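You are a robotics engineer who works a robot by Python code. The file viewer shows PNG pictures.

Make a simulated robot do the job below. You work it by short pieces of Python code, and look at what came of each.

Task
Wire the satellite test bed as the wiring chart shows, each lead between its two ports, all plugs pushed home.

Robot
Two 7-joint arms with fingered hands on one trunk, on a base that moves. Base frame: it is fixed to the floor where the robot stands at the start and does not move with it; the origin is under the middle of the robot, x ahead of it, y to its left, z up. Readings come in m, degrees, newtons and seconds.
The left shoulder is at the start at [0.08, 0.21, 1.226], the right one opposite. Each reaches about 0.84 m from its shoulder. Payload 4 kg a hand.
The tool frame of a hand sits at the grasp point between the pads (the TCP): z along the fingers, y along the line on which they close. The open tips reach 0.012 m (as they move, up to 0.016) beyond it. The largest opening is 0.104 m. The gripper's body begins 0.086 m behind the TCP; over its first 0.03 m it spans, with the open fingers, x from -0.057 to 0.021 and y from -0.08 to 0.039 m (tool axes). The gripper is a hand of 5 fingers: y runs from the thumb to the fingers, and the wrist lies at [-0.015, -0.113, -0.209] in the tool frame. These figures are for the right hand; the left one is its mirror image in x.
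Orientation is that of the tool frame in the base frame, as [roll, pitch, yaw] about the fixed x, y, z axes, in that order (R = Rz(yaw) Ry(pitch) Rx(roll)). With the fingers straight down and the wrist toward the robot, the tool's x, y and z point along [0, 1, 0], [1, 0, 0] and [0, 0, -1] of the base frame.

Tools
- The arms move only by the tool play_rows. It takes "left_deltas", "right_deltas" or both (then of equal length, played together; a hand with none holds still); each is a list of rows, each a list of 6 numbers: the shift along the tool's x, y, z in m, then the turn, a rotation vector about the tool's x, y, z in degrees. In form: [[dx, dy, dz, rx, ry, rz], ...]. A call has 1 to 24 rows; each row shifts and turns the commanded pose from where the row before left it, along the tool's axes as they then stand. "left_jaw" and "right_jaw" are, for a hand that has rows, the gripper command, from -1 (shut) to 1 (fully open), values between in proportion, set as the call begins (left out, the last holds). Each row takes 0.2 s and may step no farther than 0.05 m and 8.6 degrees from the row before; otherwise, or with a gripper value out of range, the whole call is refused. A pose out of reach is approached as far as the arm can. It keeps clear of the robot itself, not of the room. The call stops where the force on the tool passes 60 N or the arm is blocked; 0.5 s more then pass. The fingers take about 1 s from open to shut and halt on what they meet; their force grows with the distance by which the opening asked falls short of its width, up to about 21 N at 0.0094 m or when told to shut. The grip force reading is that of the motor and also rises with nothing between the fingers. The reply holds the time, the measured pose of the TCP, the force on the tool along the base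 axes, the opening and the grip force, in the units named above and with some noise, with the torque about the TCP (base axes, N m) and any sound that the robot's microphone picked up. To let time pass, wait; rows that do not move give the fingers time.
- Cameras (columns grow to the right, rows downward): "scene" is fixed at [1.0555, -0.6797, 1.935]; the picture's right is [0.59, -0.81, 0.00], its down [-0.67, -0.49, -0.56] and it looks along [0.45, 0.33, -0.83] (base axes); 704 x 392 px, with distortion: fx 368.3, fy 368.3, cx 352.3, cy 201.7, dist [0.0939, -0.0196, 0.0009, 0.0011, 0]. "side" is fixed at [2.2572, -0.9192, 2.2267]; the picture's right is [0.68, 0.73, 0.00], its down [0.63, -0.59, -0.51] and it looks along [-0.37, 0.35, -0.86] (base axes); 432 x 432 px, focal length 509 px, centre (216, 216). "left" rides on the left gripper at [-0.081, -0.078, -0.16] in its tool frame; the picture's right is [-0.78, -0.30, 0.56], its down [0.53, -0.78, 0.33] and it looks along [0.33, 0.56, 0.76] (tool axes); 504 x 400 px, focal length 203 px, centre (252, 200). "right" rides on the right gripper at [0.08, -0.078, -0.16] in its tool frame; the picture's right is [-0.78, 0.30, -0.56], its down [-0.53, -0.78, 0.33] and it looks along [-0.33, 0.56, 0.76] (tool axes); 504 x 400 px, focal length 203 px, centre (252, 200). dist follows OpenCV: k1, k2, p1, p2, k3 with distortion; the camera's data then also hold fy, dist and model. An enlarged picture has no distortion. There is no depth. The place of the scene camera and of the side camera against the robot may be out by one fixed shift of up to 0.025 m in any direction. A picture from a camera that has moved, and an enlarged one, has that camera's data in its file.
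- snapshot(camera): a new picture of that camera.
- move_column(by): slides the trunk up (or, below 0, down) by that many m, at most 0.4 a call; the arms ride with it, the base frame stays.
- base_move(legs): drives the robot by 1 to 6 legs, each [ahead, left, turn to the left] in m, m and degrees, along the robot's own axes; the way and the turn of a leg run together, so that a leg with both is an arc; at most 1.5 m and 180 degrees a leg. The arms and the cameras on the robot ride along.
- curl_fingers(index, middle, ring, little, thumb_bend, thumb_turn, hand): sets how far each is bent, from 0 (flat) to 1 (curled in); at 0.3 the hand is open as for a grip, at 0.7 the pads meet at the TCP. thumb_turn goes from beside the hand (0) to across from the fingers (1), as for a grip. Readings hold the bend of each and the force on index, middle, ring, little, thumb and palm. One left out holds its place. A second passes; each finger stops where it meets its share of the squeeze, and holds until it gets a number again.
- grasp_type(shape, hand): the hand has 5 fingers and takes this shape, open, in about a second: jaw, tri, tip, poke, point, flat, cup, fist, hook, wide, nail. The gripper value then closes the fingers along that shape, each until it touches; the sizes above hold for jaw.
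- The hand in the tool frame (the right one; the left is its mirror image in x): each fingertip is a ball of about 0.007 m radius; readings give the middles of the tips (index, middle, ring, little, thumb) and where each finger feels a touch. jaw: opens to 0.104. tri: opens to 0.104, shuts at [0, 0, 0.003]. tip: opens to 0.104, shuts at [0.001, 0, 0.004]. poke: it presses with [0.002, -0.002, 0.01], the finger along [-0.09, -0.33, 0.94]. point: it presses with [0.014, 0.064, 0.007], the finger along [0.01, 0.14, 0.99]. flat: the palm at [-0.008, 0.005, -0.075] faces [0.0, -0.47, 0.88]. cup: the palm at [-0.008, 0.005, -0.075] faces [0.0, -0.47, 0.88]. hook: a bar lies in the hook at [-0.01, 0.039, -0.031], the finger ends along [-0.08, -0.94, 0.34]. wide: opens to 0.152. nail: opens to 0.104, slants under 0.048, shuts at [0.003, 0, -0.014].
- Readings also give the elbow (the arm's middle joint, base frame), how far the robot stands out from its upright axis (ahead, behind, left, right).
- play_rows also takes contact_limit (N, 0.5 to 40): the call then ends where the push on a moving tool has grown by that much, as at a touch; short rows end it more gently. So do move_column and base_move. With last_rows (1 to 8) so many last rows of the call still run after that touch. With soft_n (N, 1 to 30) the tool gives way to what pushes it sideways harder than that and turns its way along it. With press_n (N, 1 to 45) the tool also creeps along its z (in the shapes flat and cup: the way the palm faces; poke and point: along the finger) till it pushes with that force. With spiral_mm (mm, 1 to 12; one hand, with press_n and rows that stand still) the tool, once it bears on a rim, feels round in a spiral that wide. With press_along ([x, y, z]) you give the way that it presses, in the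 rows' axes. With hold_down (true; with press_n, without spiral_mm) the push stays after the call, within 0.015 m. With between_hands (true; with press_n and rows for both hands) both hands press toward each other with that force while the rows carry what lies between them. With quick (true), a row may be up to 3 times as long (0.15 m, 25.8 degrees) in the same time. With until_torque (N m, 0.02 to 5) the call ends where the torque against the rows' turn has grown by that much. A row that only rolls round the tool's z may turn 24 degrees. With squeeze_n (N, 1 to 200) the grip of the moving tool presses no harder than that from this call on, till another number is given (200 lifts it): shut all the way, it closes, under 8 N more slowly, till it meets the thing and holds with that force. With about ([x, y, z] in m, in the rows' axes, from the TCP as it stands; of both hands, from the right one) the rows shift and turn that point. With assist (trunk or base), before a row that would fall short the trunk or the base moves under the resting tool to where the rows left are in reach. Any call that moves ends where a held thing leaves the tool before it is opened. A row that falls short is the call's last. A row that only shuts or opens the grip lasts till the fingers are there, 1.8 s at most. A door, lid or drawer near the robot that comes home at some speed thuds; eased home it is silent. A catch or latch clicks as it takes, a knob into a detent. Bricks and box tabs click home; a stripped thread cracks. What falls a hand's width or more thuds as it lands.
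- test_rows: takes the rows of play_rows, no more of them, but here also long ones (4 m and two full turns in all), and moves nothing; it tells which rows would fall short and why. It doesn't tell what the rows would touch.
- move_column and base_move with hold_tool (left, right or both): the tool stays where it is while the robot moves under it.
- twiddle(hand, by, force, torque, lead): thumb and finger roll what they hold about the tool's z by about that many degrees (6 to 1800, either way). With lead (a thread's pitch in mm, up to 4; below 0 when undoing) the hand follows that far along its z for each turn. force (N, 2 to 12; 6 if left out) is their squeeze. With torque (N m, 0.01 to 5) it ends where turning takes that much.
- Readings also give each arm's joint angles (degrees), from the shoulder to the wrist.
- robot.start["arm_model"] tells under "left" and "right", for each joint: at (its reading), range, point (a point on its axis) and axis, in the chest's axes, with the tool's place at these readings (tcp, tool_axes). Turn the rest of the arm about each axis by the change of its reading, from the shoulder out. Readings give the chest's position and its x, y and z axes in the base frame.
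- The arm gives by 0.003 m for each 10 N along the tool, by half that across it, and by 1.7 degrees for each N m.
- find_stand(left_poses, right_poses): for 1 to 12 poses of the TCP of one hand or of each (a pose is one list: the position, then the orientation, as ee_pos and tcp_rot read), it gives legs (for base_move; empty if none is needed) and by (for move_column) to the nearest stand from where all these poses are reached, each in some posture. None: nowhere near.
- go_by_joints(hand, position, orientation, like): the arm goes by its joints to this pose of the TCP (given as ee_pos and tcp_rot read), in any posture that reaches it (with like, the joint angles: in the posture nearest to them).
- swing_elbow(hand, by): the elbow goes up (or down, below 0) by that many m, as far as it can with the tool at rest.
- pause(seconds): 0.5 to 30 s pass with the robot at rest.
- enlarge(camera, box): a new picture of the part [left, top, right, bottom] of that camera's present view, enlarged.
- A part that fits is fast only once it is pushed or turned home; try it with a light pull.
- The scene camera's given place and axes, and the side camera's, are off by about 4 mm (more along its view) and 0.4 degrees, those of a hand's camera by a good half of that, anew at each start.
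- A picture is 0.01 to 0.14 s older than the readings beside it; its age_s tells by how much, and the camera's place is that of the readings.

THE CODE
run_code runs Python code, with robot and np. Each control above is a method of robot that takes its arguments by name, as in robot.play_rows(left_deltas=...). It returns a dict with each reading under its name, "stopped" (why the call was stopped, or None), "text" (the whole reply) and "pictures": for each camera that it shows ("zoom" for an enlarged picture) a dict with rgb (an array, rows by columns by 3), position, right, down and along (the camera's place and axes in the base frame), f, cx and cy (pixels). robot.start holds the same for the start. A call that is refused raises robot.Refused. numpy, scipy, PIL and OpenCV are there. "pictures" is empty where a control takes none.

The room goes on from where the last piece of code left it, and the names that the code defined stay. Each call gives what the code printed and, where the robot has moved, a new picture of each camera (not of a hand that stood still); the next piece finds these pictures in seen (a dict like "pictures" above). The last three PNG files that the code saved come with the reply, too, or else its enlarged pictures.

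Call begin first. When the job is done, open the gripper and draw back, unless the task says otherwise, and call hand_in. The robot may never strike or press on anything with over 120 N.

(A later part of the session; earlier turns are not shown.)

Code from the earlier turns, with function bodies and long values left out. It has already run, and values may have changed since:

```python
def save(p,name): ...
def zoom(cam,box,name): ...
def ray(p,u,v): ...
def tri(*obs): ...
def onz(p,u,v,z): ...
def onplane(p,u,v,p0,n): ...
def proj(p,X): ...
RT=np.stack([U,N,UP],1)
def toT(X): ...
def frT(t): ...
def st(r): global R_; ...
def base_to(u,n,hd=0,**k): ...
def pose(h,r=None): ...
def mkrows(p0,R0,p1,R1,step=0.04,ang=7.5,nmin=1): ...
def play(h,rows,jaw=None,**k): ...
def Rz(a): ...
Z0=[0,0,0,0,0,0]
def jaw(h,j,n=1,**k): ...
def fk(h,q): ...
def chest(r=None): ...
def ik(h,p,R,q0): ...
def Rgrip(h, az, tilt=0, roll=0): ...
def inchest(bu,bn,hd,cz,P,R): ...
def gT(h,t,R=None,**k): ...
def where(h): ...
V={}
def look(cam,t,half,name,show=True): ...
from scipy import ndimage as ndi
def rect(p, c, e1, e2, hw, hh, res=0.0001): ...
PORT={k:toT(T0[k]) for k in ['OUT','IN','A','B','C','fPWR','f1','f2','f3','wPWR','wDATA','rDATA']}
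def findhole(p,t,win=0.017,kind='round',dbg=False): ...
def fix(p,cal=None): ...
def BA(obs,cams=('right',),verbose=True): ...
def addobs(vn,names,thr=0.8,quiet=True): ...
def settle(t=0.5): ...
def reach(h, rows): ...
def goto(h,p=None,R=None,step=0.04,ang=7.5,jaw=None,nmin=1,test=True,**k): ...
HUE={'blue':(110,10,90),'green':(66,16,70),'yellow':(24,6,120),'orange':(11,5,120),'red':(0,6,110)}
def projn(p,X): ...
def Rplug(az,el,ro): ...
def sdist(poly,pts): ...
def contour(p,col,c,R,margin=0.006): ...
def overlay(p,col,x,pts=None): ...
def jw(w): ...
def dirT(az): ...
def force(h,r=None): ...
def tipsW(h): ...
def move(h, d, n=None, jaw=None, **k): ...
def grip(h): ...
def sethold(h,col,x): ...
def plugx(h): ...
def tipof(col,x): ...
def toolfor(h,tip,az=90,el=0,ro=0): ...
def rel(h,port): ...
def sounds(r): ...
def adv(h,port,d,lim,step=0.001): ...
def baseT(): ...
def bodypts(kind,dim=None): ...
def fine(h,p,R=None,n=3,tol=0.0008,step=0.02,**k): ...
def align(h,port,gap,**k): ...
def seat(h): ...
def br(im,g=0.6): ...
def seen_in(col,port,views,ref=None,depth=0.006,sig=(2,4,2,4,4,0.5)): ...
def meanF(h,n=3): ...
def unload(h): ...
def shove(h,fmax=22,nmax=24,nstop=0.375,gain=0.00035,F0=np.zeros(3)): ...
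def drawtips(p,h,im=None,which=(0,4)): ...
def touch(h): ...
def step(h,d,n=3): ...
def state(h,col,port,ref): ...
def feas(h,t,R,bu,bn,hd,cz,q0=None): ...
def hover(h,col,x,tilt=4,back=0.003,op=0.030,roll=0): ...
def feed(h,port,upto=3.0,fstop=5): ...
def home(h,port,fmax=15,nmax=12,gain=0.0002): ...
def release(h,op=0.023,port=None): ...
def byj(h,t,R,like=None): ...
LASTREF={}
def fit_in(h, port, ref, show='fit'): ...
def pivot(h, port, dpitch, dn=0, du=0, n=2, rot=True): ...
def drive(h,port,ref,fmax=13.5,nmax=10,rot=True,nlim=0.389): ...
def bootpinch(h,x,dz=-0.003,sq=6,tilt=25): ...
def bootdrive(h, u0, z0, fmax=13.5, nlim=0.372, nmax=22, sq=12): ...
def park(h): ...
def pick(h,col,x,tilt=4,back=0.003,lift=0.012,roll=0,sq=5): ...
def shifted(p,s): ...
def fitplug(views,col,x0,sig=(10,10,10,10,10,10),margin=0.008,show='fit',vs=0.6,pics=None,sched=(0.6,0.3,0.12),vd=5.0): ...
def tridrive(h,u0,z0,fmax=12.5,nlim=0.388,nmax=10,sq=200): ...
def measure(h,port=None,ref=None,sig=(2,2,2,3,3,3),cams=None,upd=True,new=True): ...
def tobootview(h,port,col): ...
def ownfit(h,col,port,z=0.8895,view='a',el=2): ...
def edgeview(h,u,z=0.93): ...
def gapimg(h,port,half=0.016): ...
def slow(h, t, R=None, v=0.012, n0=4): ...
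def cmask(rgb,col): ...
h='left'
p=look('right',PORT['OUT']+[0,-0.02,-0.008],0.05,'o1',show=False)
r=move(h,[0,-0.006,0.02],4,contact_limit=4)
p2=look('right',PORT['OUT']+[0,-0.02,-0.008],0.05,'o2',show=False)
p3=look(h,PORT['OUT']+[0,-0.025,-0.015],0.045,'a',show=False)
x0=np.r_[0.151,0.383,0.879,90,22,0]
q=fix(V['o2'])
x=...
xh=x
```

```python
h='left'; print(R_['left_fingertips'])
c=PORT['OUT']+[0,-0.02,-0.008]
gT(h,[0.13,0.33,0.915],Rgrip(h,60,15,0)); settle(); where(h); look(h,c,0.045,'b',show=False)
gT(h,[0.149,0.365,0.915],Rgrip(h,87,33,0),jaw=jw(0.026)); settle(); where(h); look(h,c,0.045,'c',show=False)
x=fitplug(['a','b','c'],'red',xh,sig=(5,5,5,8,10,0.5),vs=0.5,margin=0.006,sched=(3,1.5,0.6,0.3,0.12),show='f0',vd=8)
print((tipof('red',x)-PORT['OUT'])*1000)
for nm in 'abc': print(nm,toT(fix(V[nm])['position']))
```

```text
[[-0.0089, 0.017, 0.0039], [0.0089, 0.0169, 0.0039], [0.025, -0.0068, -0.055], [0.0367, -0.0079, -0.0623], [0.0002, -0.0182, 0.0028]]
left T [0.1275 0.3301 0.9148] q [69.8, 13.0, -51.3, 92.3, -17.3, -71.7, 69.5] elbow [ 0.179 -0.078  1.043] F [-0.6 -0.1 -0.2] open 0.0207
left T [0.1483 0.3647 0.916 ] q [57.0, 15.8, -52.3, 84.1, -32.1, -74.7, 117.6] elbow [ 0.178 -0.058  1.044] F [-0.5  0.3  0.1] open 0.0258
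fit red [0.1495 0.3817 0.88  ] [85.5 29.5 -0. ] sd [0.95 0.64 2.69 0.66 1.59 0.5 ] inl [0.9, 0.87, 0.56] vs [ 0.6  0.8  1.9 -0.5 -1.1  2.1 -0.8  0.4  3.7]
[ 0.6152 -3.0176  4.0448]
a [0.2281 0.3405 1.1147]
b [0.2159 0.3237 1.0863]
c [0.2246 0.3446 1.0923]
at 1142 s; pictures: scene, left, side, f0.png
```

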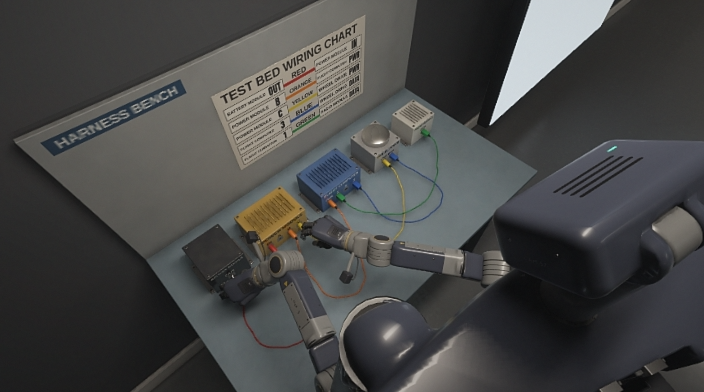

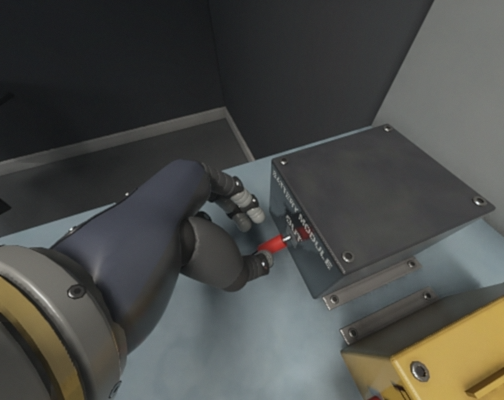

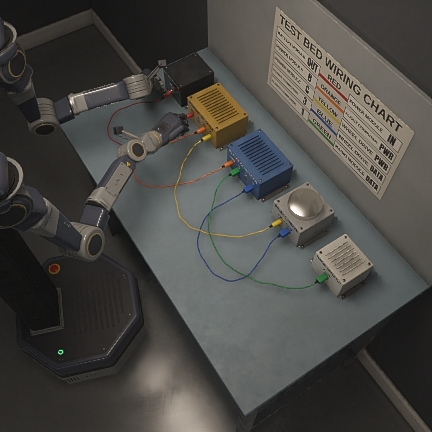

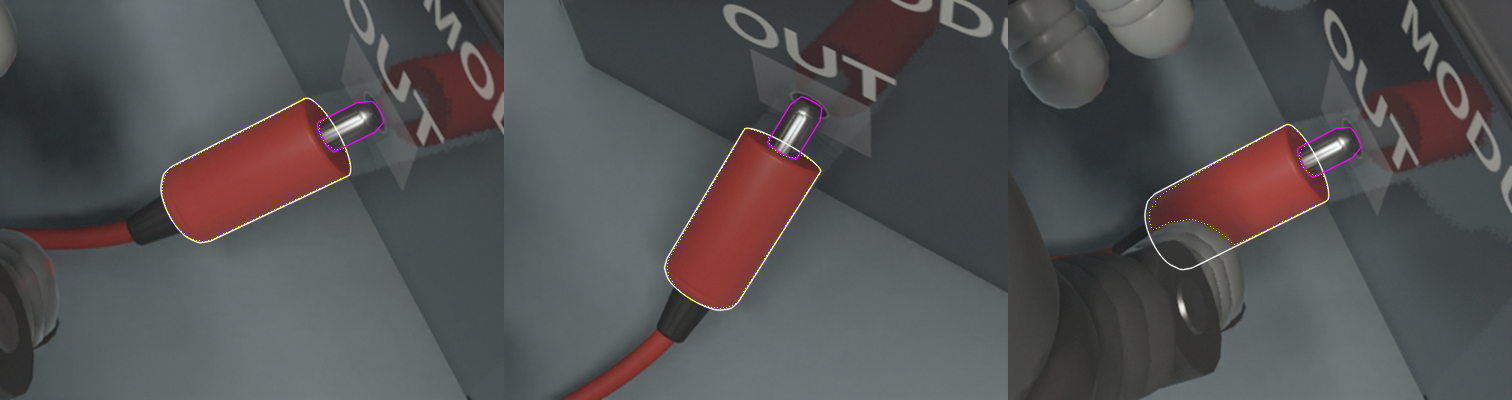

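```python
h='left'
PORT['OUT']=np.array([0.150,0.404,0.8893])
xh=np.r_[0.1486,0.3825,0.8776,85.5,29.5,0]
Rg=Rgrip(h,85.5,33,0); P=frT(xh[:3])-Rg@np.array([-0.004,0,0.003]); print(toT(P))
fine(h,P-0.018*Rg[:,2],Rg); where(h)
fine(h,P,Rg,contact_limit=3); where(h); grip(h)
a=look(h,xh[:3],0.04,'c',show=False); b=look('right',PORT['OUT']+[0,-0.02,-0.008],0.05,'o2',show=False)
x=fitplug(['c'],'red',xh,sig=(3,3,0.3,2,2,0.5),vs=0.1,margin=0.006,sched=(1.5,0.6,0.3,0.12),show='f0',vd=5)
p,R=pose(h); print('in tool',R.T@(frT(x[:3])-p)*1000)
save(np.hstack([br(a['rgb'],0.6),br(b['rgb'],0.6)]),'o1.png')
```

```text
[0.1482 0.3775 0.8779]
left T [0.1492 0.3674 0.8934] q [57.1, 14.9, -52.1, 80.3, -33.5, -70.0, 118.9] elbow [ 0.179 -0.06   1.044] F [-0.2  0.5 -0.3] open 0.0258
left T [0.1466 0.3774 0.8779] q [55.2, 17.0, -51.5, 75.6, -32.5, -67.8, 121.5] elbow [ 0.172 -0.049  1.048] F [ 0.3 -0.6 -0.6] open 0.0258
left open 0.0258 gf 0.0 [0.0, 0.0, 0.1, 0.0, 0.0, 0.0] [[-0.0091, 0.0193, 0.0037], [0.0091, 0.0196, 0.0038], [-0.0003, -0.0202, 0.0027]]
fit red [0.148  0.3842 0.8776] [85.2 30.2  0. ] sd [0.17 0.18 0.3  0.9  1.64 0.5 ] inl [0.69] vs [-0.   0.   6.3]
in tool [-5.5941 -0.847   3.9872]
at 1146 s; pictures: scene, left, side, f0.png, o1.png
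```

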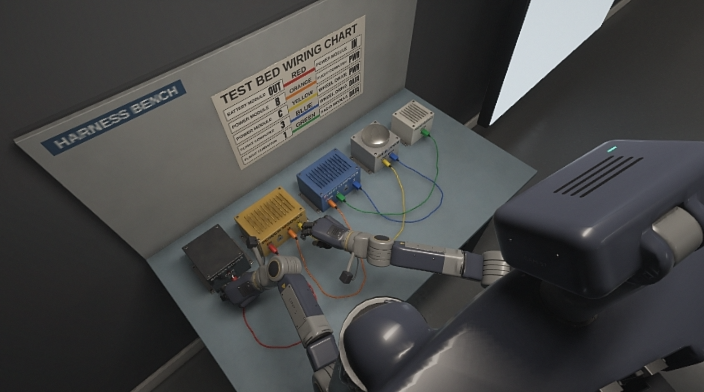

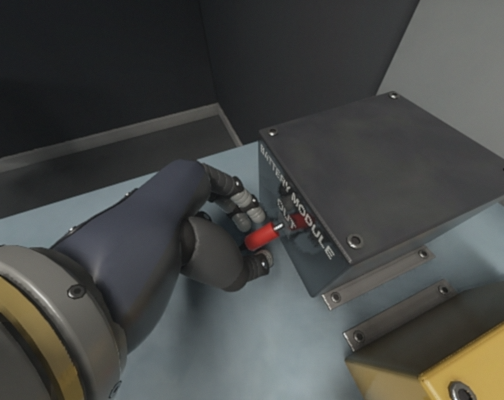

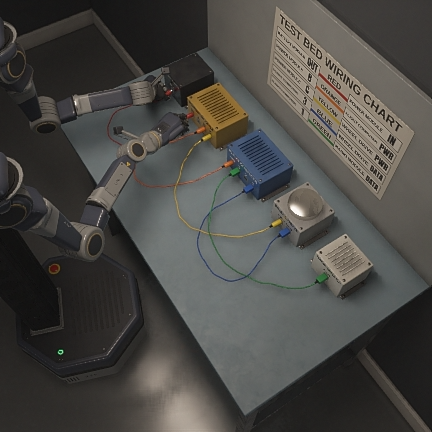

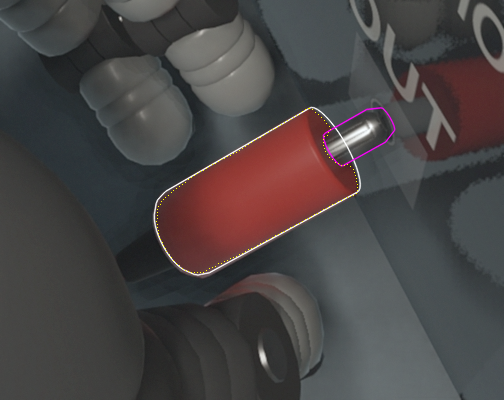

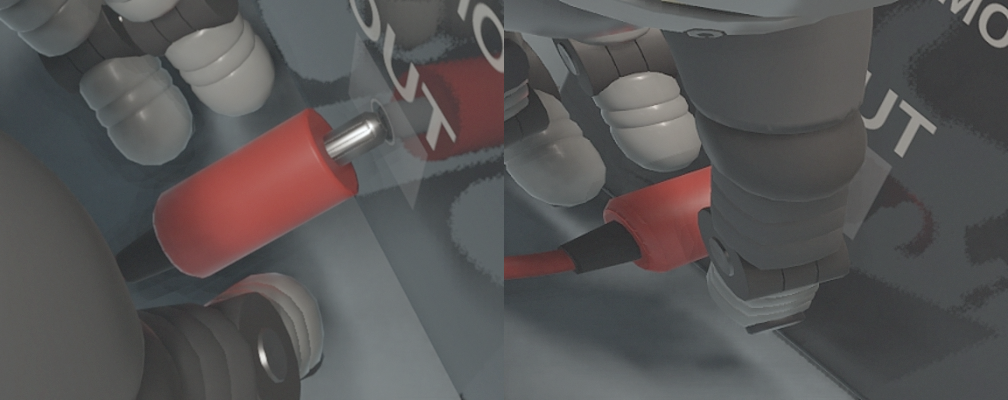

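```python
h='left'
for k in range(3):
    p,R=pose(h); e=R.T@(frT(x[:3])-p)-np.array([-0.0035,-0.0004,0.0028]); print('e',e*1000)
    if np.linalg.norm(e)<0.0009: break
    play(h,[[float(v) for v in 0.8*e]+[0,0,0],Z0,Z0])
    look(h,xh[:3],0.04,'c',show=False)
    x=fitplug(['c'],'red',np.r_[x[:2],0.8776,x[3:]],sig=(3,3,0.3,2,2,0.5),vs=0.1,margin=0.006,sched=(1.5,0.6,0.3,0.12),show=None,vd=5)
p,R=pose(h); print('in tool',R.T@(frT(x[:3])-p)*1000, 'tip',tipof('red',x))
sethold(h,'red',x)
jaw(h,jw(0.019),2); grip(h)
jaw(h,-1,1,squeeze_n=6); jaw(h,-1,2); seat(h); grip(h)
a=look(h,xh[:3],0.04,'c',show=False); b=look('right',PORT['OUT']+[0,-0.02,-0.008],0.05,'o2',show=False)
save(np.hstack([br(a['rgb'],0.6),br(b['rgb'],0.6)]),'o1.png')
```

```text
e [-2.0941 -0.447   1.1872]
fit red [0.1482 0.3847 0.8776] [84.8 30.6  0. ] sd [0.17 0.2  0.3  0.96 1.66 0.5 ] inl [0.62] vs [-0.   0.   6.5]
e [-0.1104  0.6053 -1.0742]
fit red [0.1485 0.3851 0.8776] [84.7 31.4  0. ] sd [0.17 0.19 0.3  0.89 1.59 0.5 ] inl [0.62] vs [-0.   0.   5.7]
e [-1.5816 -1.1838  1.7028]
fit red [0.1488 0.3845 0.8776] [84.3 31.8 -0. ] sd [0.17 0.2  0.3  0.93 1.61 0.5 ] inl [0.57] vs [0.  0.  5.5]
in tool [-2.434  -0.4361  3.1161] tip [0.1508 0.4052 0.8905]
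in hand [-2.434  -0.4361  3.1161] [-179.1   -1.3  179.6]
left open 0.0185 gf 0.0 [0.0, 0.0, 0.0, 0.0, 0.0, 0.0] [[-0.0093, 0.0174, 0.004], [0.0091, 0.016, 0.0037], [-0.0001, -0.0166, 0.0026]]
no touch
left open 0.0 gf 5.6 [0.0, 0.1, 0.1, 0.0, 0.0, 0.0] [[-0.009, 0.0018, 0.0034], [0.0076, 0.0015, 0.0034], [-0.0006, -0.004, 0.0037]]
at 1152 s; pictures: scene, left, side, o1.png
```

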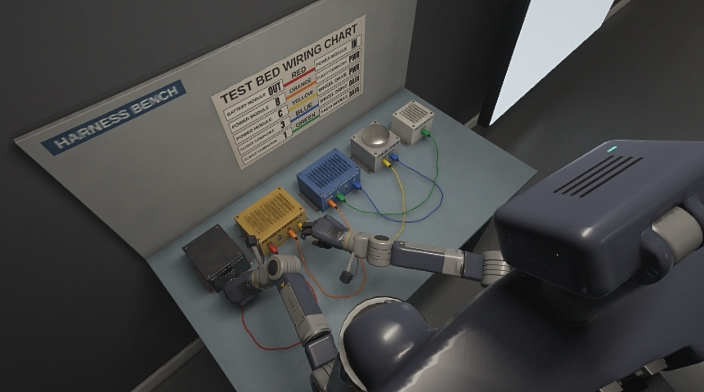

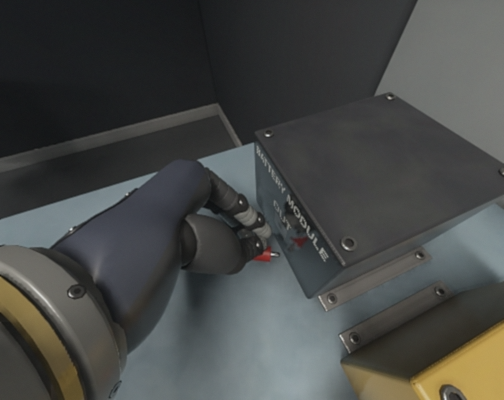

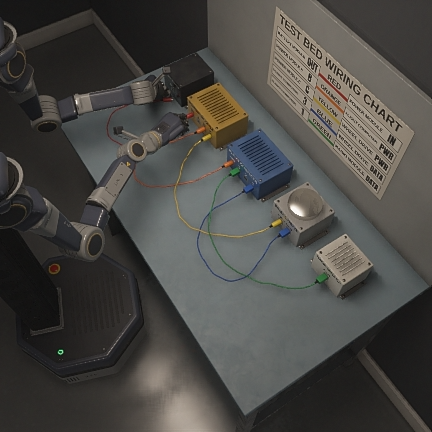

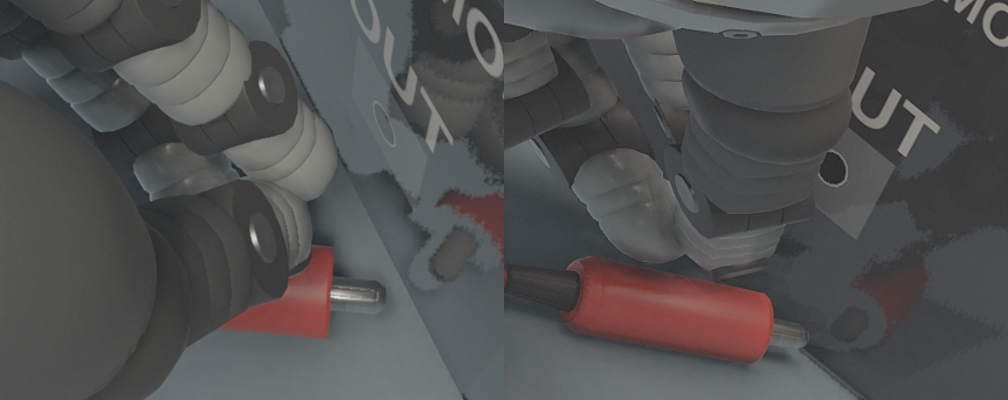

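```python
h='left'
move(h,[0,-0.012,0.03],3)
gT(h,[0.145,0.352,0.905],Rgrip(h,70,15,0),jaw=jw(0.028)); settle(); where(h)
p=look(h,[0.155,0.38,0.858],0.05,'g1',show=False)
HUE['red']=(0,7,90); VMIN=25
m=cmask(p['rgb'],'red'); d=ndi.distance_transform_edt(m); j=np.unravel_index(d.argmax(),d.shape); c=toT(onz(fix(p),j[1],j[0],0.858)); print(c)
xr1=fitplug(['g1'],'red',np.r_[c[:2],0.858,60,0,0],sig=(15,15,0.3,30,0.5,0.3),margin=0.012,sched=(3,1.5,0.6,0.3,0.12),vd=2,show='f0'); print(tipof('red',xr1))
```

```text
left T [0.1452 0.353  0.9024] q [59.4, 20.7, -52.5, 83.5, -19.5, -78.7, 89.8] elbow [ 0.156 -0.044  1.05 ] F [-0.6  0.2  0.6] open 0.0267
[0.1577 0.386  0.858 ]
fit red [0.1546 0.3795 0.8581] [61.8 -0.  -0. ] sd [0.6  0.6  0.3  0.25 0.46 0.3 ] inl [0.98] vs [0.2 0.2 4.6]
[0.1662 0.4011 0.8581]
at 1155 s; pictures: scene, left, side, f0.png
```

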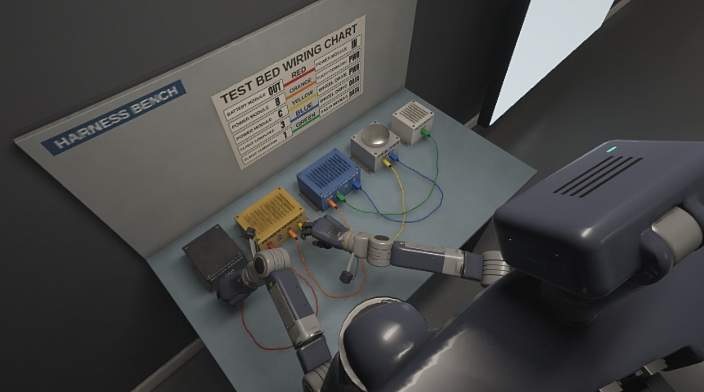

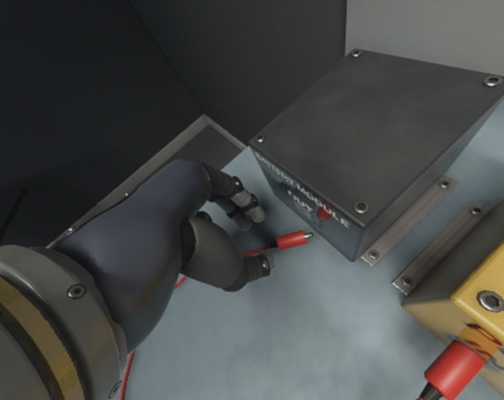

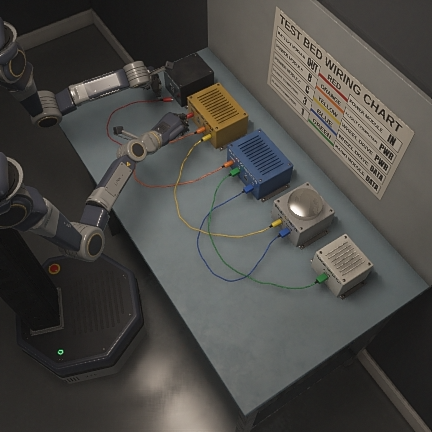

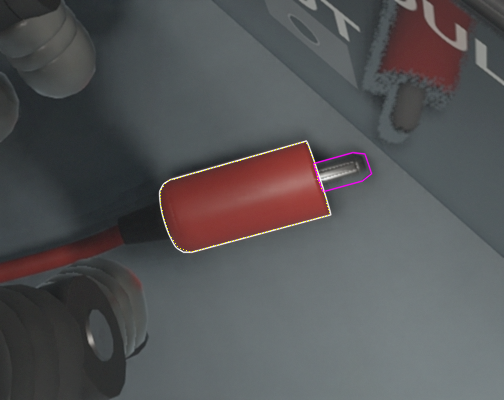

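```python
h='left'
gT(h,[0.145,0.345,0.905],Rgrip(h,65,25,0))
st(robot.grasp_type(shape='tip',hand=h)); jaw(h,jw(0.026),3)
Rg=Rgrip(h,65,25,0); ball=xr1[:3]-0.006*dirT(xr1[3]); ball[2]=0.859; P=frT(ball)-0.0035*Rg[:,2]
fine(h,P+np.array([0,0,0.018]),Rg,contact_limit=3); where(h)
if not R_['stopped']:
    r=goto(h,P-np.array([0,0,0.004]),Rg,step=0.001,contact_limit=2.5); where(h); grip(h)
    a=look(h,xr1[:3],0.045,'c',show=False); save(br(a['rgb'],0.6),'o1.png'); print(toT(P))
```

```text
left T [0.1509 0.373  0.8802] q [65.3, 15.8, -54.2, 80.7, -20.7, -60.0, 90.8] elbow [ 0.166 -0.064  1.048] F [ 0.7  0.1 -0.5] open 0.0284
STOP: stopped in row 21 (left hand): the force on the tool changed by as much as was asked; the commanded pose now lies on the row's line, as far along as the tool got
left T [0.1513 0.3718 0.8616] q [65.1, 15.1, -53.9, 77.9, -21.6, -57.0, 91.5] elbow [ 0.173 -0.068  1.047] F [ 0.6 -0.4  0.5] open 0.028
left open 0.028 gf 0.2 [0.1, 0.0, 0.0, 0.1, 1.0, 0.0] [[-0.0011, 0.0198, 0.0037], [0.0094, -0.0039, -0.0469], [-0.0009, -0.021, 0.0038]]
[0.1511 0.3728 0.8622]
at 1167 s; pictures: scene, left, side, o1.png
```

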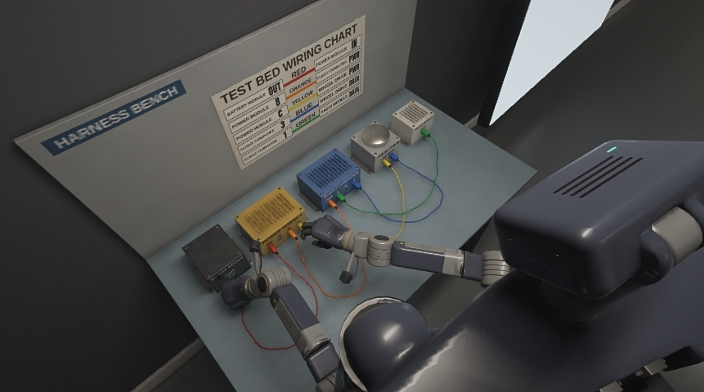

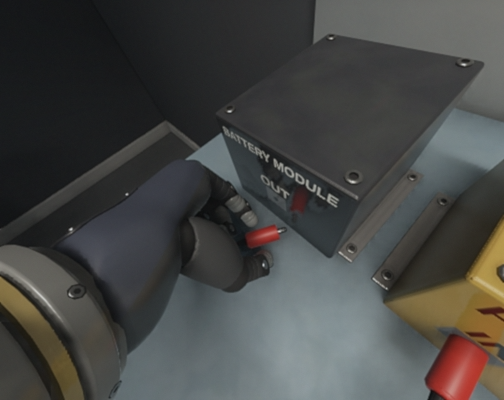

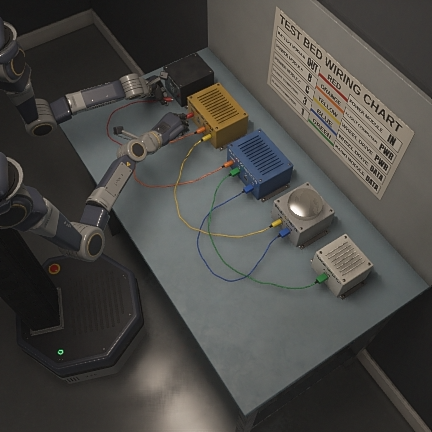

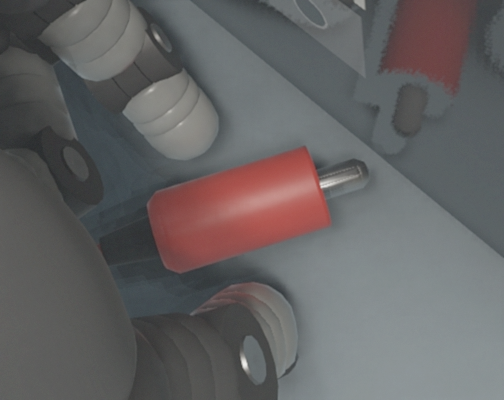

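```python
h='left'
move(h,[0,0,0.0006],1)
jaw(h,-1,1,squeeze_n=4); jaw(h,-1,2); grip(h); touch(h)
if R_['left_opening']>0.006:
    t=toT(pose(h)[0])
    slow(h,[0.146,0.35,t[2]+0.002],Rgrip(h,68,25,0),v=0.008); grip(h)
    slow(h,[0.145,0.305,t[2]+0.002],Rgrip(h,92,25,0),v=0.008); grip(h); where(h)
    jaw(h,jw(0.026),3); move(h,[0,0,0.035],3)
    st(robot.grasp_type(shape='tri',hand=h)); jaw(h,jw(0.028),3)
    xr1=hover(h,'red',np.r_[0.146,0.313,0.858,85,0,0],tilt=4,op=0.028)
```

```text
left open 0.0126 gf 3.4 [2.6, 0.1, 0.1, 0.1, 2.8, 0.0] [[-0.0012, 0.0116, 0.0035], [0.0089, -0.0045, -0.0526], [-0.0001, -0.0135, 0.0031]]
  touch dir [array([ 4.4, -2.9, -1.7]), None, array([-4.9,  3.4, -1.3])] ff [2.6, 0.1, 2.8] T [0.1517 0.3727 0.8632] F [-0.3  0.4 -0.3]
left open 0.0117 gf 2.8 [2.5, 0.1, 0.1, 0.1, 2.5, 0.0] [[-0.0012, 0.0116, 0.0035], [0.0089, -0.0045, -0.0526], [-0.0005, -0.0137, 0.0026]]
left open 0.0117 gf 3.5 [2.5, 0.0, 0.0, 0.0, 2.5, 0.0] [[-0.0012, 0.0116, 0.0035], [0.0089, -0.0045, -0.0526], [-0.0005, -0.0137, 0.0026]]
left T [0.1443 0.3047 0.8644] q [59.1, 8.6, -51.9, 82.8, -36.1, -78.1, 117.9] elbow [ 0.197 -0.087  1.038] F [0.2 0.7 0.2] open 0.0117
left T [0.1454 0.3113 0.8883] q [50.3, 25.0, -50.2, 77.2, -18.0, -97.4, 101.0] elbow [ 0.158 -0.013  1.059] F [ 1.3 -0.6  0.5] open 0.0292
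fit red [0.1437 0.3118 0.858 ] [69.8  0.1  0. ] sd [0.65 0.64 0.3  0.3  0.49 0.3 ] inl [0.55] vs [0.  0.  4.5]
at 1182 s; pictures: scene, left, side, f0.png
```

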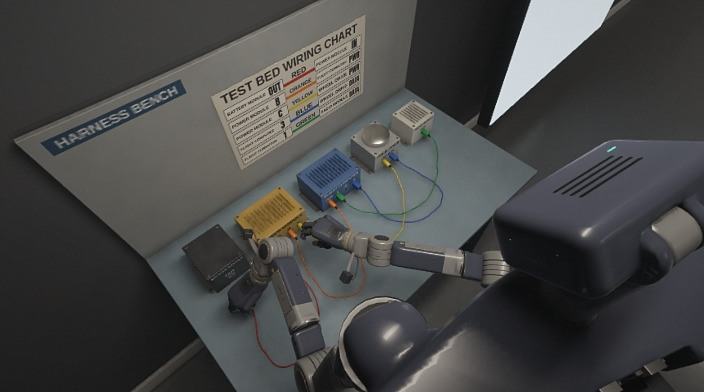

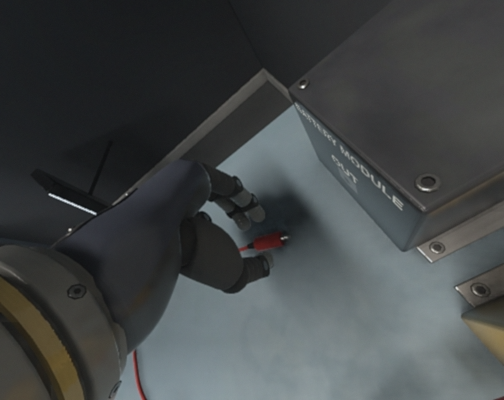

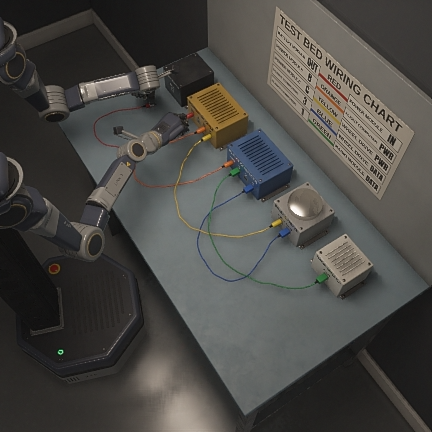

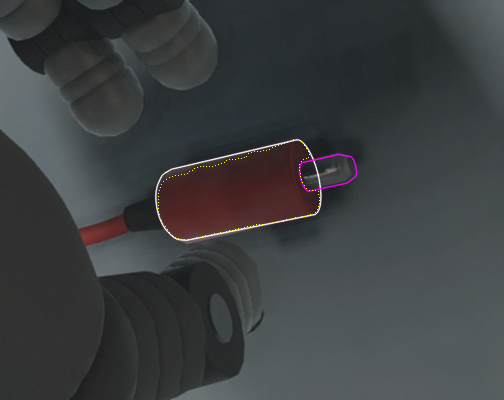

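```python
h='left'
HUE['red']=(0,8,75); VMIN=14
xr1=hover(h,'red',xr1,tilt=4,op=0.027)
ok=pick(h,'red',xr1,tilt=4,back=0.004,sq=5); print(ok); grip(h)
if ok:
    jaw(h,-1,1,squeeze_n=7)
    slow(h,[0.147,0.33,0.893],Rgrip(h,91,4,0),v=0.01)
    align(h,'OUT',0.036); seat(h); grip(h)
    measure(h,'OUT',None,sig=(1.5,1.5,1.5,4,4,0.5))
```

```text
left T [0.1423 0.3092 0.8891] q [60.6, 19.0, -55.5, 84.5, -21.0, -87.3, 84.6] elbow [ 0.159 -0.046  1.05 ] F [ 0.7  0.2 -0.5] open 0.0243
fit red [0.1461 0.3116 0.858 ] [72.6  0.   0. ] sd [0.68 0.62 0.3  0.4  0.5  0.3 ] inl [0.64] vs [0.  0.  5.6]
STOP: stopped in row 13 (left hand): the force on the tool changed by as much as was asked; the commanded pose now lies on the row's line, as far along as the tool got
  off by 0.0088 0.2
left T [0.1452 0.3067 0.8627] q [58.0, 18.7, -54.5, 79.5, -22.0, -85.6, 90.2] elbow [ 0.163 -0.044  1.05 ] F [0.6 0.2 0.4] open 0.0243
[0.0, 0.5, 0.0, 0.0, 0.1, 0.0]
  contact angles [12.0, 14.0, 8.0] touch z [0.0049, 0.0047, 0.0042] open 0.0097 ff [2.8, 3.0, 5.3] z 0.8633 F [-0.3  0.1  0.7]
in hand [-4.0283  1.1121  5.6063] [180.   -4.1 179.8]
  contact angles [21.0, 12.0, 4.0] touch z [0.0053, 0.0047, 0.0037] open 0.0096 ff [2.5, 2.5, 5.2] z 0.8747 F [ 0.5 -0.   0.3]
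True
left open 0.0096 gf 5.2 [2.5, 2.5, 0.0, 0.0, 5.2, 0.1] [[-0.009, 0.0115, 0.0039], [0.0089, 0.0125, 0.0036], [-0.0003, -0.0132, 0.0033]]
aligned [  0.4 -36.1  -0.4] [90.   0.5 -0.5]
  contact angles [14.0, 2.0, 18.0] touch z [0.0049, 0.0044, 0.0047] open 0.0098 ff [3.7, 3.4, 7.3] z 0.894 F [-0.1 -0.1  0.1]
left open 0.0098 gf 7.4 [3.7, 3.4, 0.0, 0.0, 7.3, 0.1] [[-0.0103, 0.0108, 0.0037], [0.0093, 0.0127, 0.0042], [-0.0013, -0.013, 0.003]]
hole OUT seen by right 0.96 [-0.3  0.   1.9]
fit red [0.1512 0.3439 0.8877] [87.1  0.6 -0.5] sd [0.49 0.5  0.44 0.65 0.89 0.5 ] inl [0.46, 0.57] vs [-0.5  0.3  5.  -0.  -0.  13.9]
in hand [-4.4368  0.2528  6.6503] [-177.2   -4.   179.6]
tip - port (mm) [  2.4 -35.6  -1.3]
at 1198 s; pictures: scene, left, side, f0.png, fit.png
```

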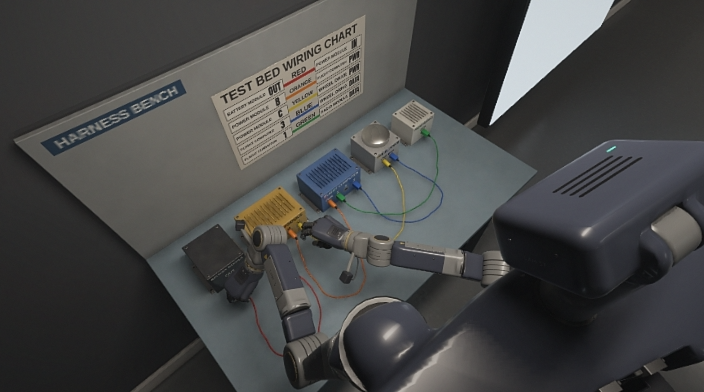

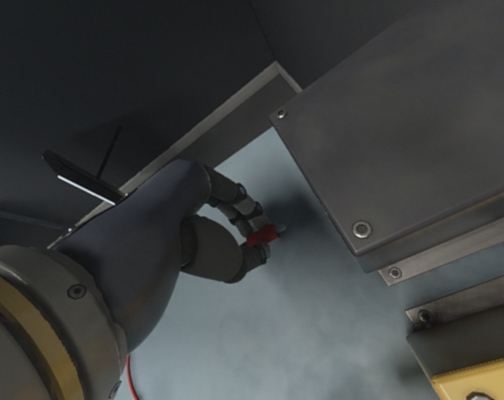

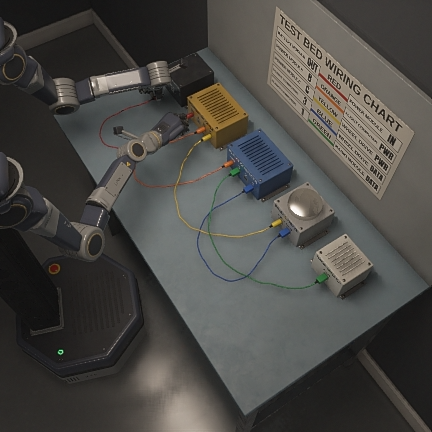

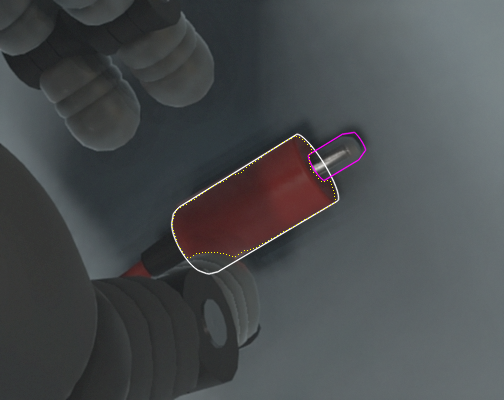

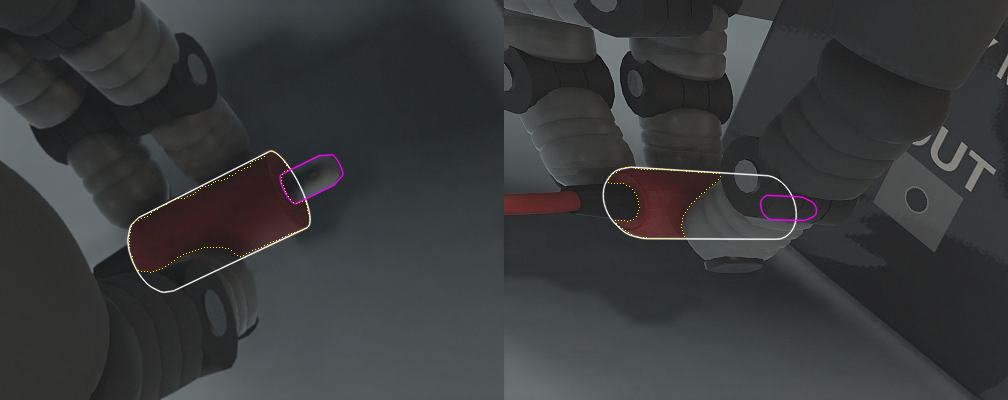

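```python
align(h,'OUT',0.02); seat(h); grip(h); where(h)
x=measure(h,'OUT',None,sig=(1.5,1.5,1.5,4,4,0.5))
```

```text
aligned [ -0.  -21.9   0.3] [89.9  0.1 -0.6]
  contact angles [19.0, 9.0, 13.0] touch z [0.005, 0.0032, 0.0042] open 0.0107 ff [3.7, 2.7, 6.4] z 0.8959 F [-0.2  0.5  0.1]
left open 0.0107 gf 6.6 [3.7, 2.7, 0.0, 0.0, 6.4, 0.0] [[-0.0092, 0.0119, 0.0033], [0.0091, 0.0117, 0.0025], [-0.0013, -0.013, 0.003]]
left T [0.1504 0.3527 0.8959] q [39.5, 35.3, -43.5, 63.5, -12.4, -99.7, 109.2] elbow [0.158 0.044 1.083] F [-0.2  0.5  0.1] open 0.0107
hole OUT seen by right 0.39 [-0.7  0.   1.9]
using last ref
fit red [0.1504 0.3581 0.8893] [92.4 -0.9 -0.5] sd [0.48 0.51 0.43 0.73 0.97 0.5 ] inl [0.36, 0.55] vs [-0.5  0.2  1.8 -0.  -0.  15.2]
in hand [-4.8829 -0.2709  6.9491] [-179.6   -5.   179.8]
tip - port (mm) [ -0.6 -21.5  -0.4]
at 1200 s; pictures: scene, left, side, fit.png
```

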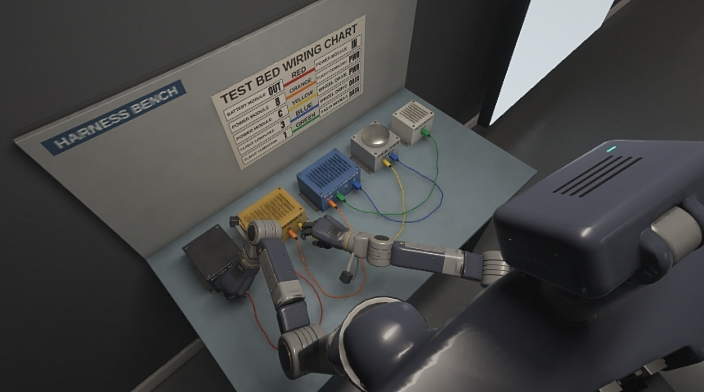

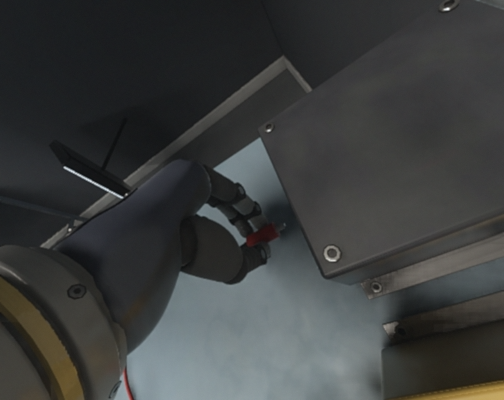

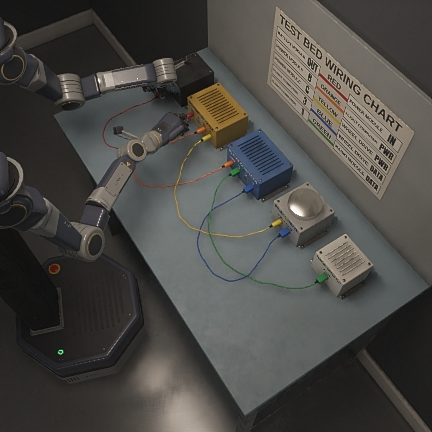

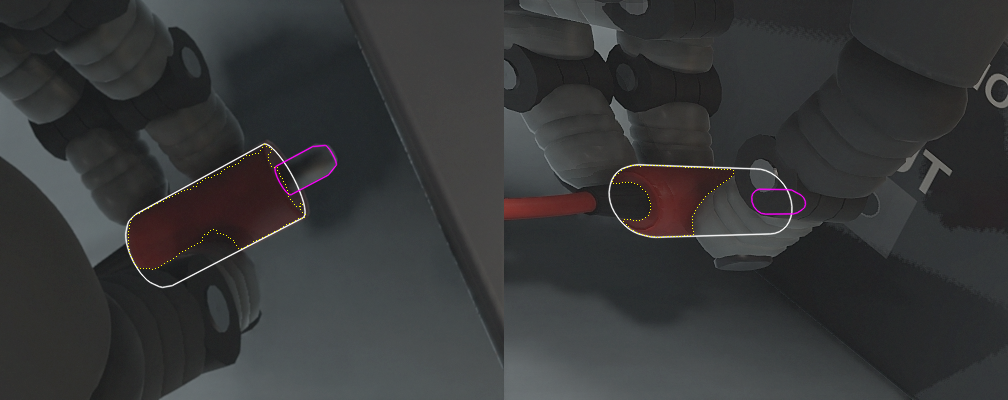

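```python
h='left'
def feed2(h,port,zt=0.4,ut=0.0,upto=5,f0=2.8,f1=5.5,nmax=14):
    for k in range(nmax):
        e=rel(h,port)
        if e[1]>=upto: return 'deep'
        g=0.45; d=np.array([np.clip(g*(ut-e[0]),-.7,.7),1.5 if e[1]>-4 else 2.0,np.clip(g*(zt-e[2]),-.7,.7)])
        if e[1]<-1.5 and e[1]>-4 and (abs(e[0]-ut)>0.8 or abs(e[2]-zt)>0.8): d[1]=0.3
        p,R=pose(h); r=play(h,[[float(v) for v in R.T@RT@d*1e-3]+[0,0,0]]+[Z0]*3); F=force(h); e=rel(h,port); ff=r[h+'_finger forces']
        print(' feed',e,'F',F.round(1),sounds(r),r[h+'_opening'],ff[0],ff[1],ff[4])
        if r['stopped'] or F[1]<-f1 or (F[1]<-f0 and e[1]<0.8): return 'force'
        if min(ff[0],ff[1])<1.0: return 'grip'
jaw(h,-1,1,squeeze_n=8)
P,R=toolfor(h,PORT['OUT']+[0,-0.007,0.0004],90.8,0,plugx(h)[5]); fine(h,P,R,step=0.01); print(rel(h,'OUT'),plugx(h)[3:]); seat(h)
print(feed2(h,'OUT')); seat(h); grip(h); where(h)
x=measure(h,'OUT',None,sig=(1.5,1.5,1.5,4,4,0.5),upd=False)
```

```text
[ 0.1 -5.4  0.9] [90.9112  0.0082 -0.1423]
  contact angles [31.0, 4.0, 17.0] touch z [0.0063, 0.0043, 0.0041] open 0.0102 ff [4.0, 4.0, 7.9] z 0.8967 F [-0.4  0.2 -0.5]
 feed [-1.9 -3.4  0.6] F [ 0.   0.4 -0.5] [] 0.0102 3.8 4.0 7.7
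 feed [-1.9 -3.5  0.5] F [ 0.3  0.3 -0.6] [] 0.0102 4.0 4.0 7.8
 feed [ 0.7 -1.9  0.6] F [0.2 0.  0.7] [] 0.0102 3.9 4.0 7.8
 feed [ 1.3 -2.   1.3] F [-0.1  0.9 -0.9] [] 0.0102 3.9 4.0 7.7
 feed [-0.4 -1.5  1.1] F [-0.  -0.4 -0.1] [] 0.0102 3.8 4.0 7.8
 feed [-1.6  0.6  1. ] F [-0.9  0.3  1. ] [] 0.0102 3.8 4.0 7.9
 feed [0.4 1.6 0.3] F [ 0.1  0.  -0.3] [] 0.0102 3.9 3.9 7.5
 feed [0.6 2.  0.2] F [-0.4 -1.5 -0.8] [] 0.0102 4.1 4.0 7.5
 feed [-1.3  4.1 -0.1] F [-0.1 -2.8  0. ] [] 0.0098 4.1 3.7 6.9
 feed [0.2 3.6 0.8] F [-1.8 -4.  -0.6] [] 0.0098 4.7 3.6 6.8
 feed [0.6 6.  1.4] F [-1.6 -5.8  0.9] [] 0.0102 4.7 4.0 7.5
force
  contact angles [4.0, 1.0, 9.0] touch z [0.0042, 0.004, 0.0039] open 0.0102 ff [4.7, 4.0, 7.5] z 0.8974 F [-1.6 -5.8  0.9]
left open 0.0102 gf 7.8 [4.7, 4.0, 0.0, 0.0, 7.5, 0.1] [[-0.0108, 0.0122, 0.0038], [0.0087, 0.0127, 0.0039], [-0.0004, -0.0115, 0.0032]]
left T [0.1509 0.38   0.8974] q [36.9, 40.1, -44.0, 56.5, -9.7, -96.4, 109.9] elbow [0.163 0.064 1.098] F [-1.6 -5.8  0.9] open 0.0102
hole OUT seen by right 0.38 [-1.1  0.   1.7]
using last ref
fit red [0.151  0.3826 0.8903] [88.2  1.4 -0.1] sd [0.52 0.58 0.46 1.59 1.38 0.5 ] inl [0.41, 0.47] vs [-0.3 -0.5 -0.5  0.   0.  12.9]
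tip - port (mm) [1.8 3.1 1.6]
at 1212 s; pictures: scene, left, side, fit.png
```

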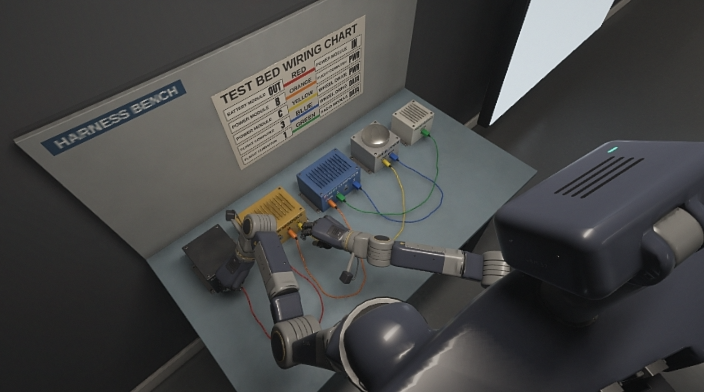

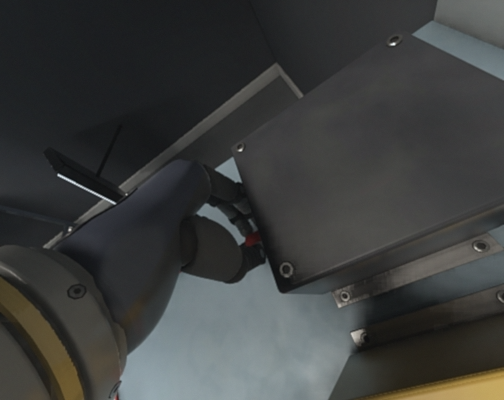

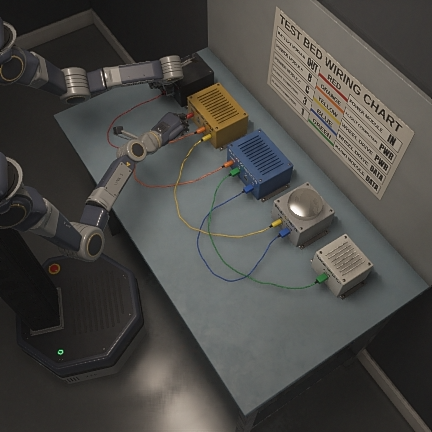

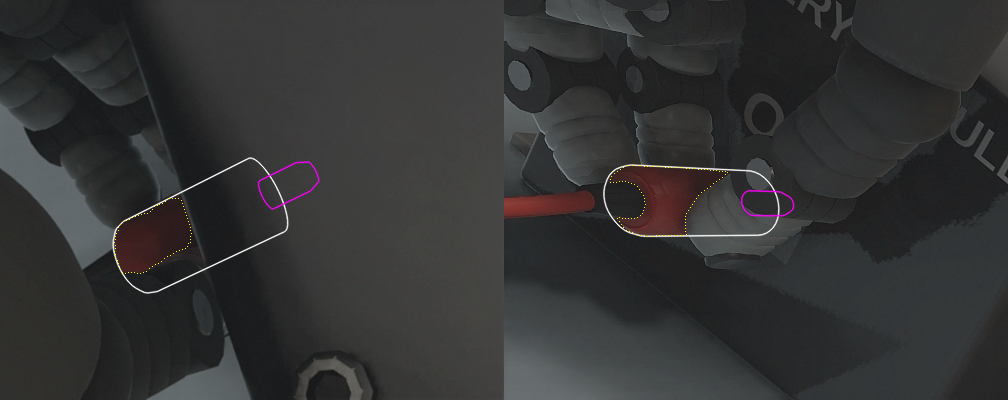

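```python
ok=tridrive('left',0.1500,0.8975,fmax=13,nlim=0.388); print(ok); seat('left'); grip('left')
try: x=measure('left','OUT',None,sig=(1.5,3,1.5,4,4,0.5),upd=False)
except Exception as e: print(e)
```

```text
step [0.1508 0.3801 0.8979] F [-0.9 -6.6 -0.4] [] 0.0102
 step [0.1506 0.3803 0.8969] F [ 0.5 -5.7  1.3] [] 0.007
      10.4 8.8 19.5
 step [0.1497 0.3834 0.8954] F [  0.3 -10.    1. ] [] 0.0069
      10.0 9.6 20.3
 step [0.1491 0.3841 0.8982] F [-0.5 -9.4  0.7] [] 0.0069
      9.7 9.7 19.2
 step [0.1487 0.3846 0.8966] F [ -0.2 -11.6   0.2] [] 0.0069
      10.3 9.7 19.5
 step [0.1508 0.3869 0.8976] F [ -0.7 -10.1   0. ] ['heard: snap'] 0.0072
      11.2 9.5 19.7
True
  contact angles [25.0, 10.0, 22.0] touch z [0.0062, 0.0051, 0.0036] open 0.0072 ff [11.2, 9.5, 19.7] z 0.8976 F [ -0.7 -10.1   0. ]
left open 0.0072 gf 21.4 [11.2, 9.5, 0.0, 0.0, 19.7, 0.0] [[-0.0078, 0.0109, 0.0042], [0.0099, 0.0119, 0.0044], [0.0012, -0.011, 0.0022]]
hole OUT seen by right 0.34 [-0.1  0.   6.5]
using last ref
fit red [0.1512 0.3882 0.8913] [88.2 -0.6 -0.2] sd [0.58 0.62 0.49 2.14 1.65 0.5 ] inl [0.45, 0.43] vs [-0.3 -0.1 -0.7  0.   0.  14.7]
tip - port (mm) [1.9 8.7 1.8]
at 1217 s; pictures: scene, left, side, fit.png
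```

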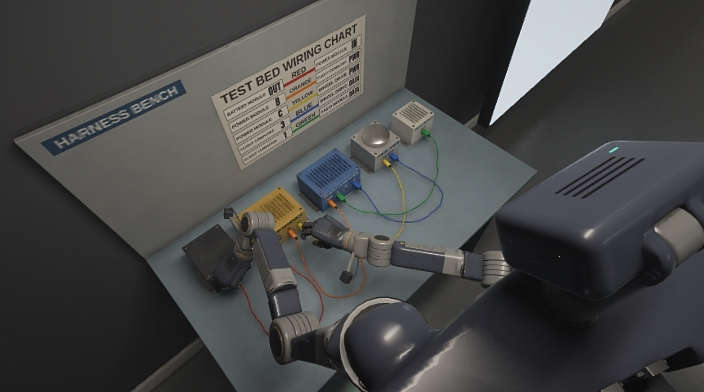

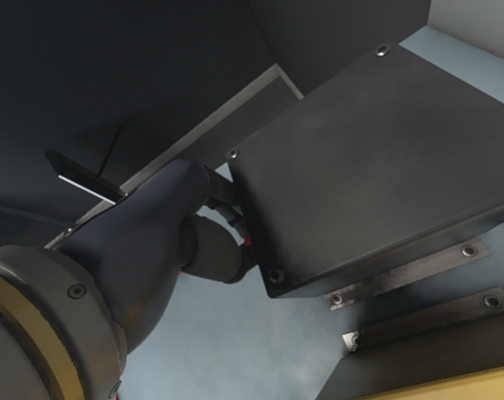

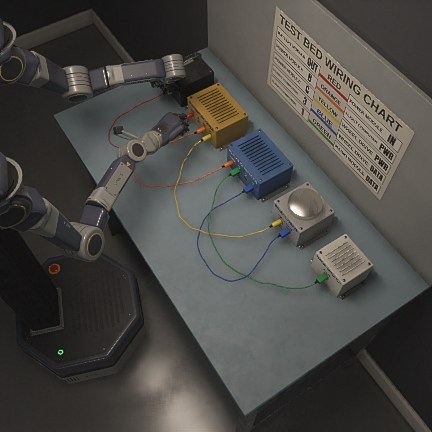

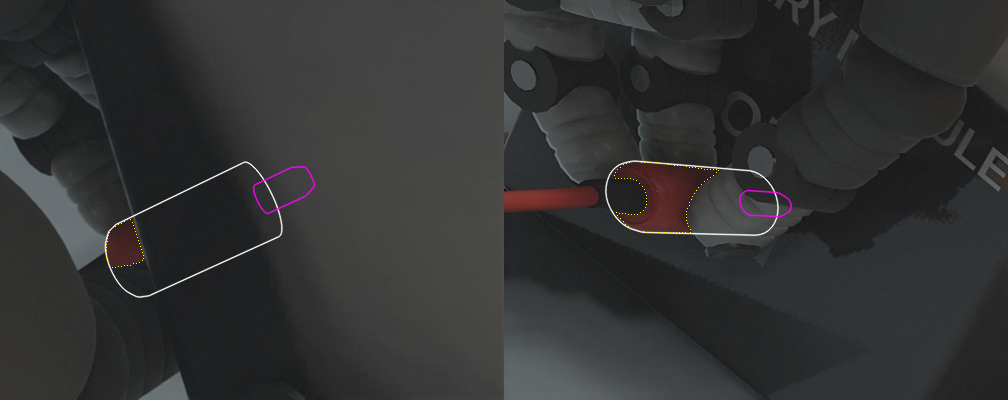

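```python
for k in range(2):
    F,s=step('left',[-0.0003,0.001,0],2); ff=R_['left_finger forces']; print(ff)
    if F[1]<-12.5 or ff[0]>ff[1]+5: break
jaw('left',-1,1,squeeze_n=10)
release('left',op=0.021,port='OUT'); where('left')
edgeview('left',PORT['OUT'][0]-0.02)
a=gapimg('left','OUT'); save(a,'gap.png')
```

```text
step [0.1506 0.387  0.8978] F [ 1.1 -8.8 -0.1] [] 0.0072
[10.0, 9.2, 0.1, 0.1, 19.7, 0.1]
 step [0.1503 0.3873 0.8977] F [  1.  -12.2  -0.4] [] 0.0072
[9.7, 9.0, 0.0, 0.0, 19.7, 0.1]
  unload F [ 0.2 -9.4  1.2] [0.1504 0.3892 0.9005] []
  unload F [ 0.4 -2.8  0.6] [0.1497 0.3892 0.8995] []
left open 0.0224 gf 0.1 [2.2, 0.0, 0.0, 0.0, 0.1, 0.0] [[-0.0087, 0.0191, 0.0044], [0.0083, 0.0178, 0.0036], [0.0006, -0.0192, 0.003]]
[ 0.9 -2.   0.2]
left T [0.1504 0.341  0.9388] q [52.3, 22.2, -50.5, 87.0, -24.4, -93.2, 111.3] elbow [ 0.161 -0.028  1.055] F [-0.4 -0.2  0.7] open 0.0211
OUT cam [0.2076 0.4031 1.0984]
at 1228 s; pictures: scene, left, side, chk.png, gap.png
```

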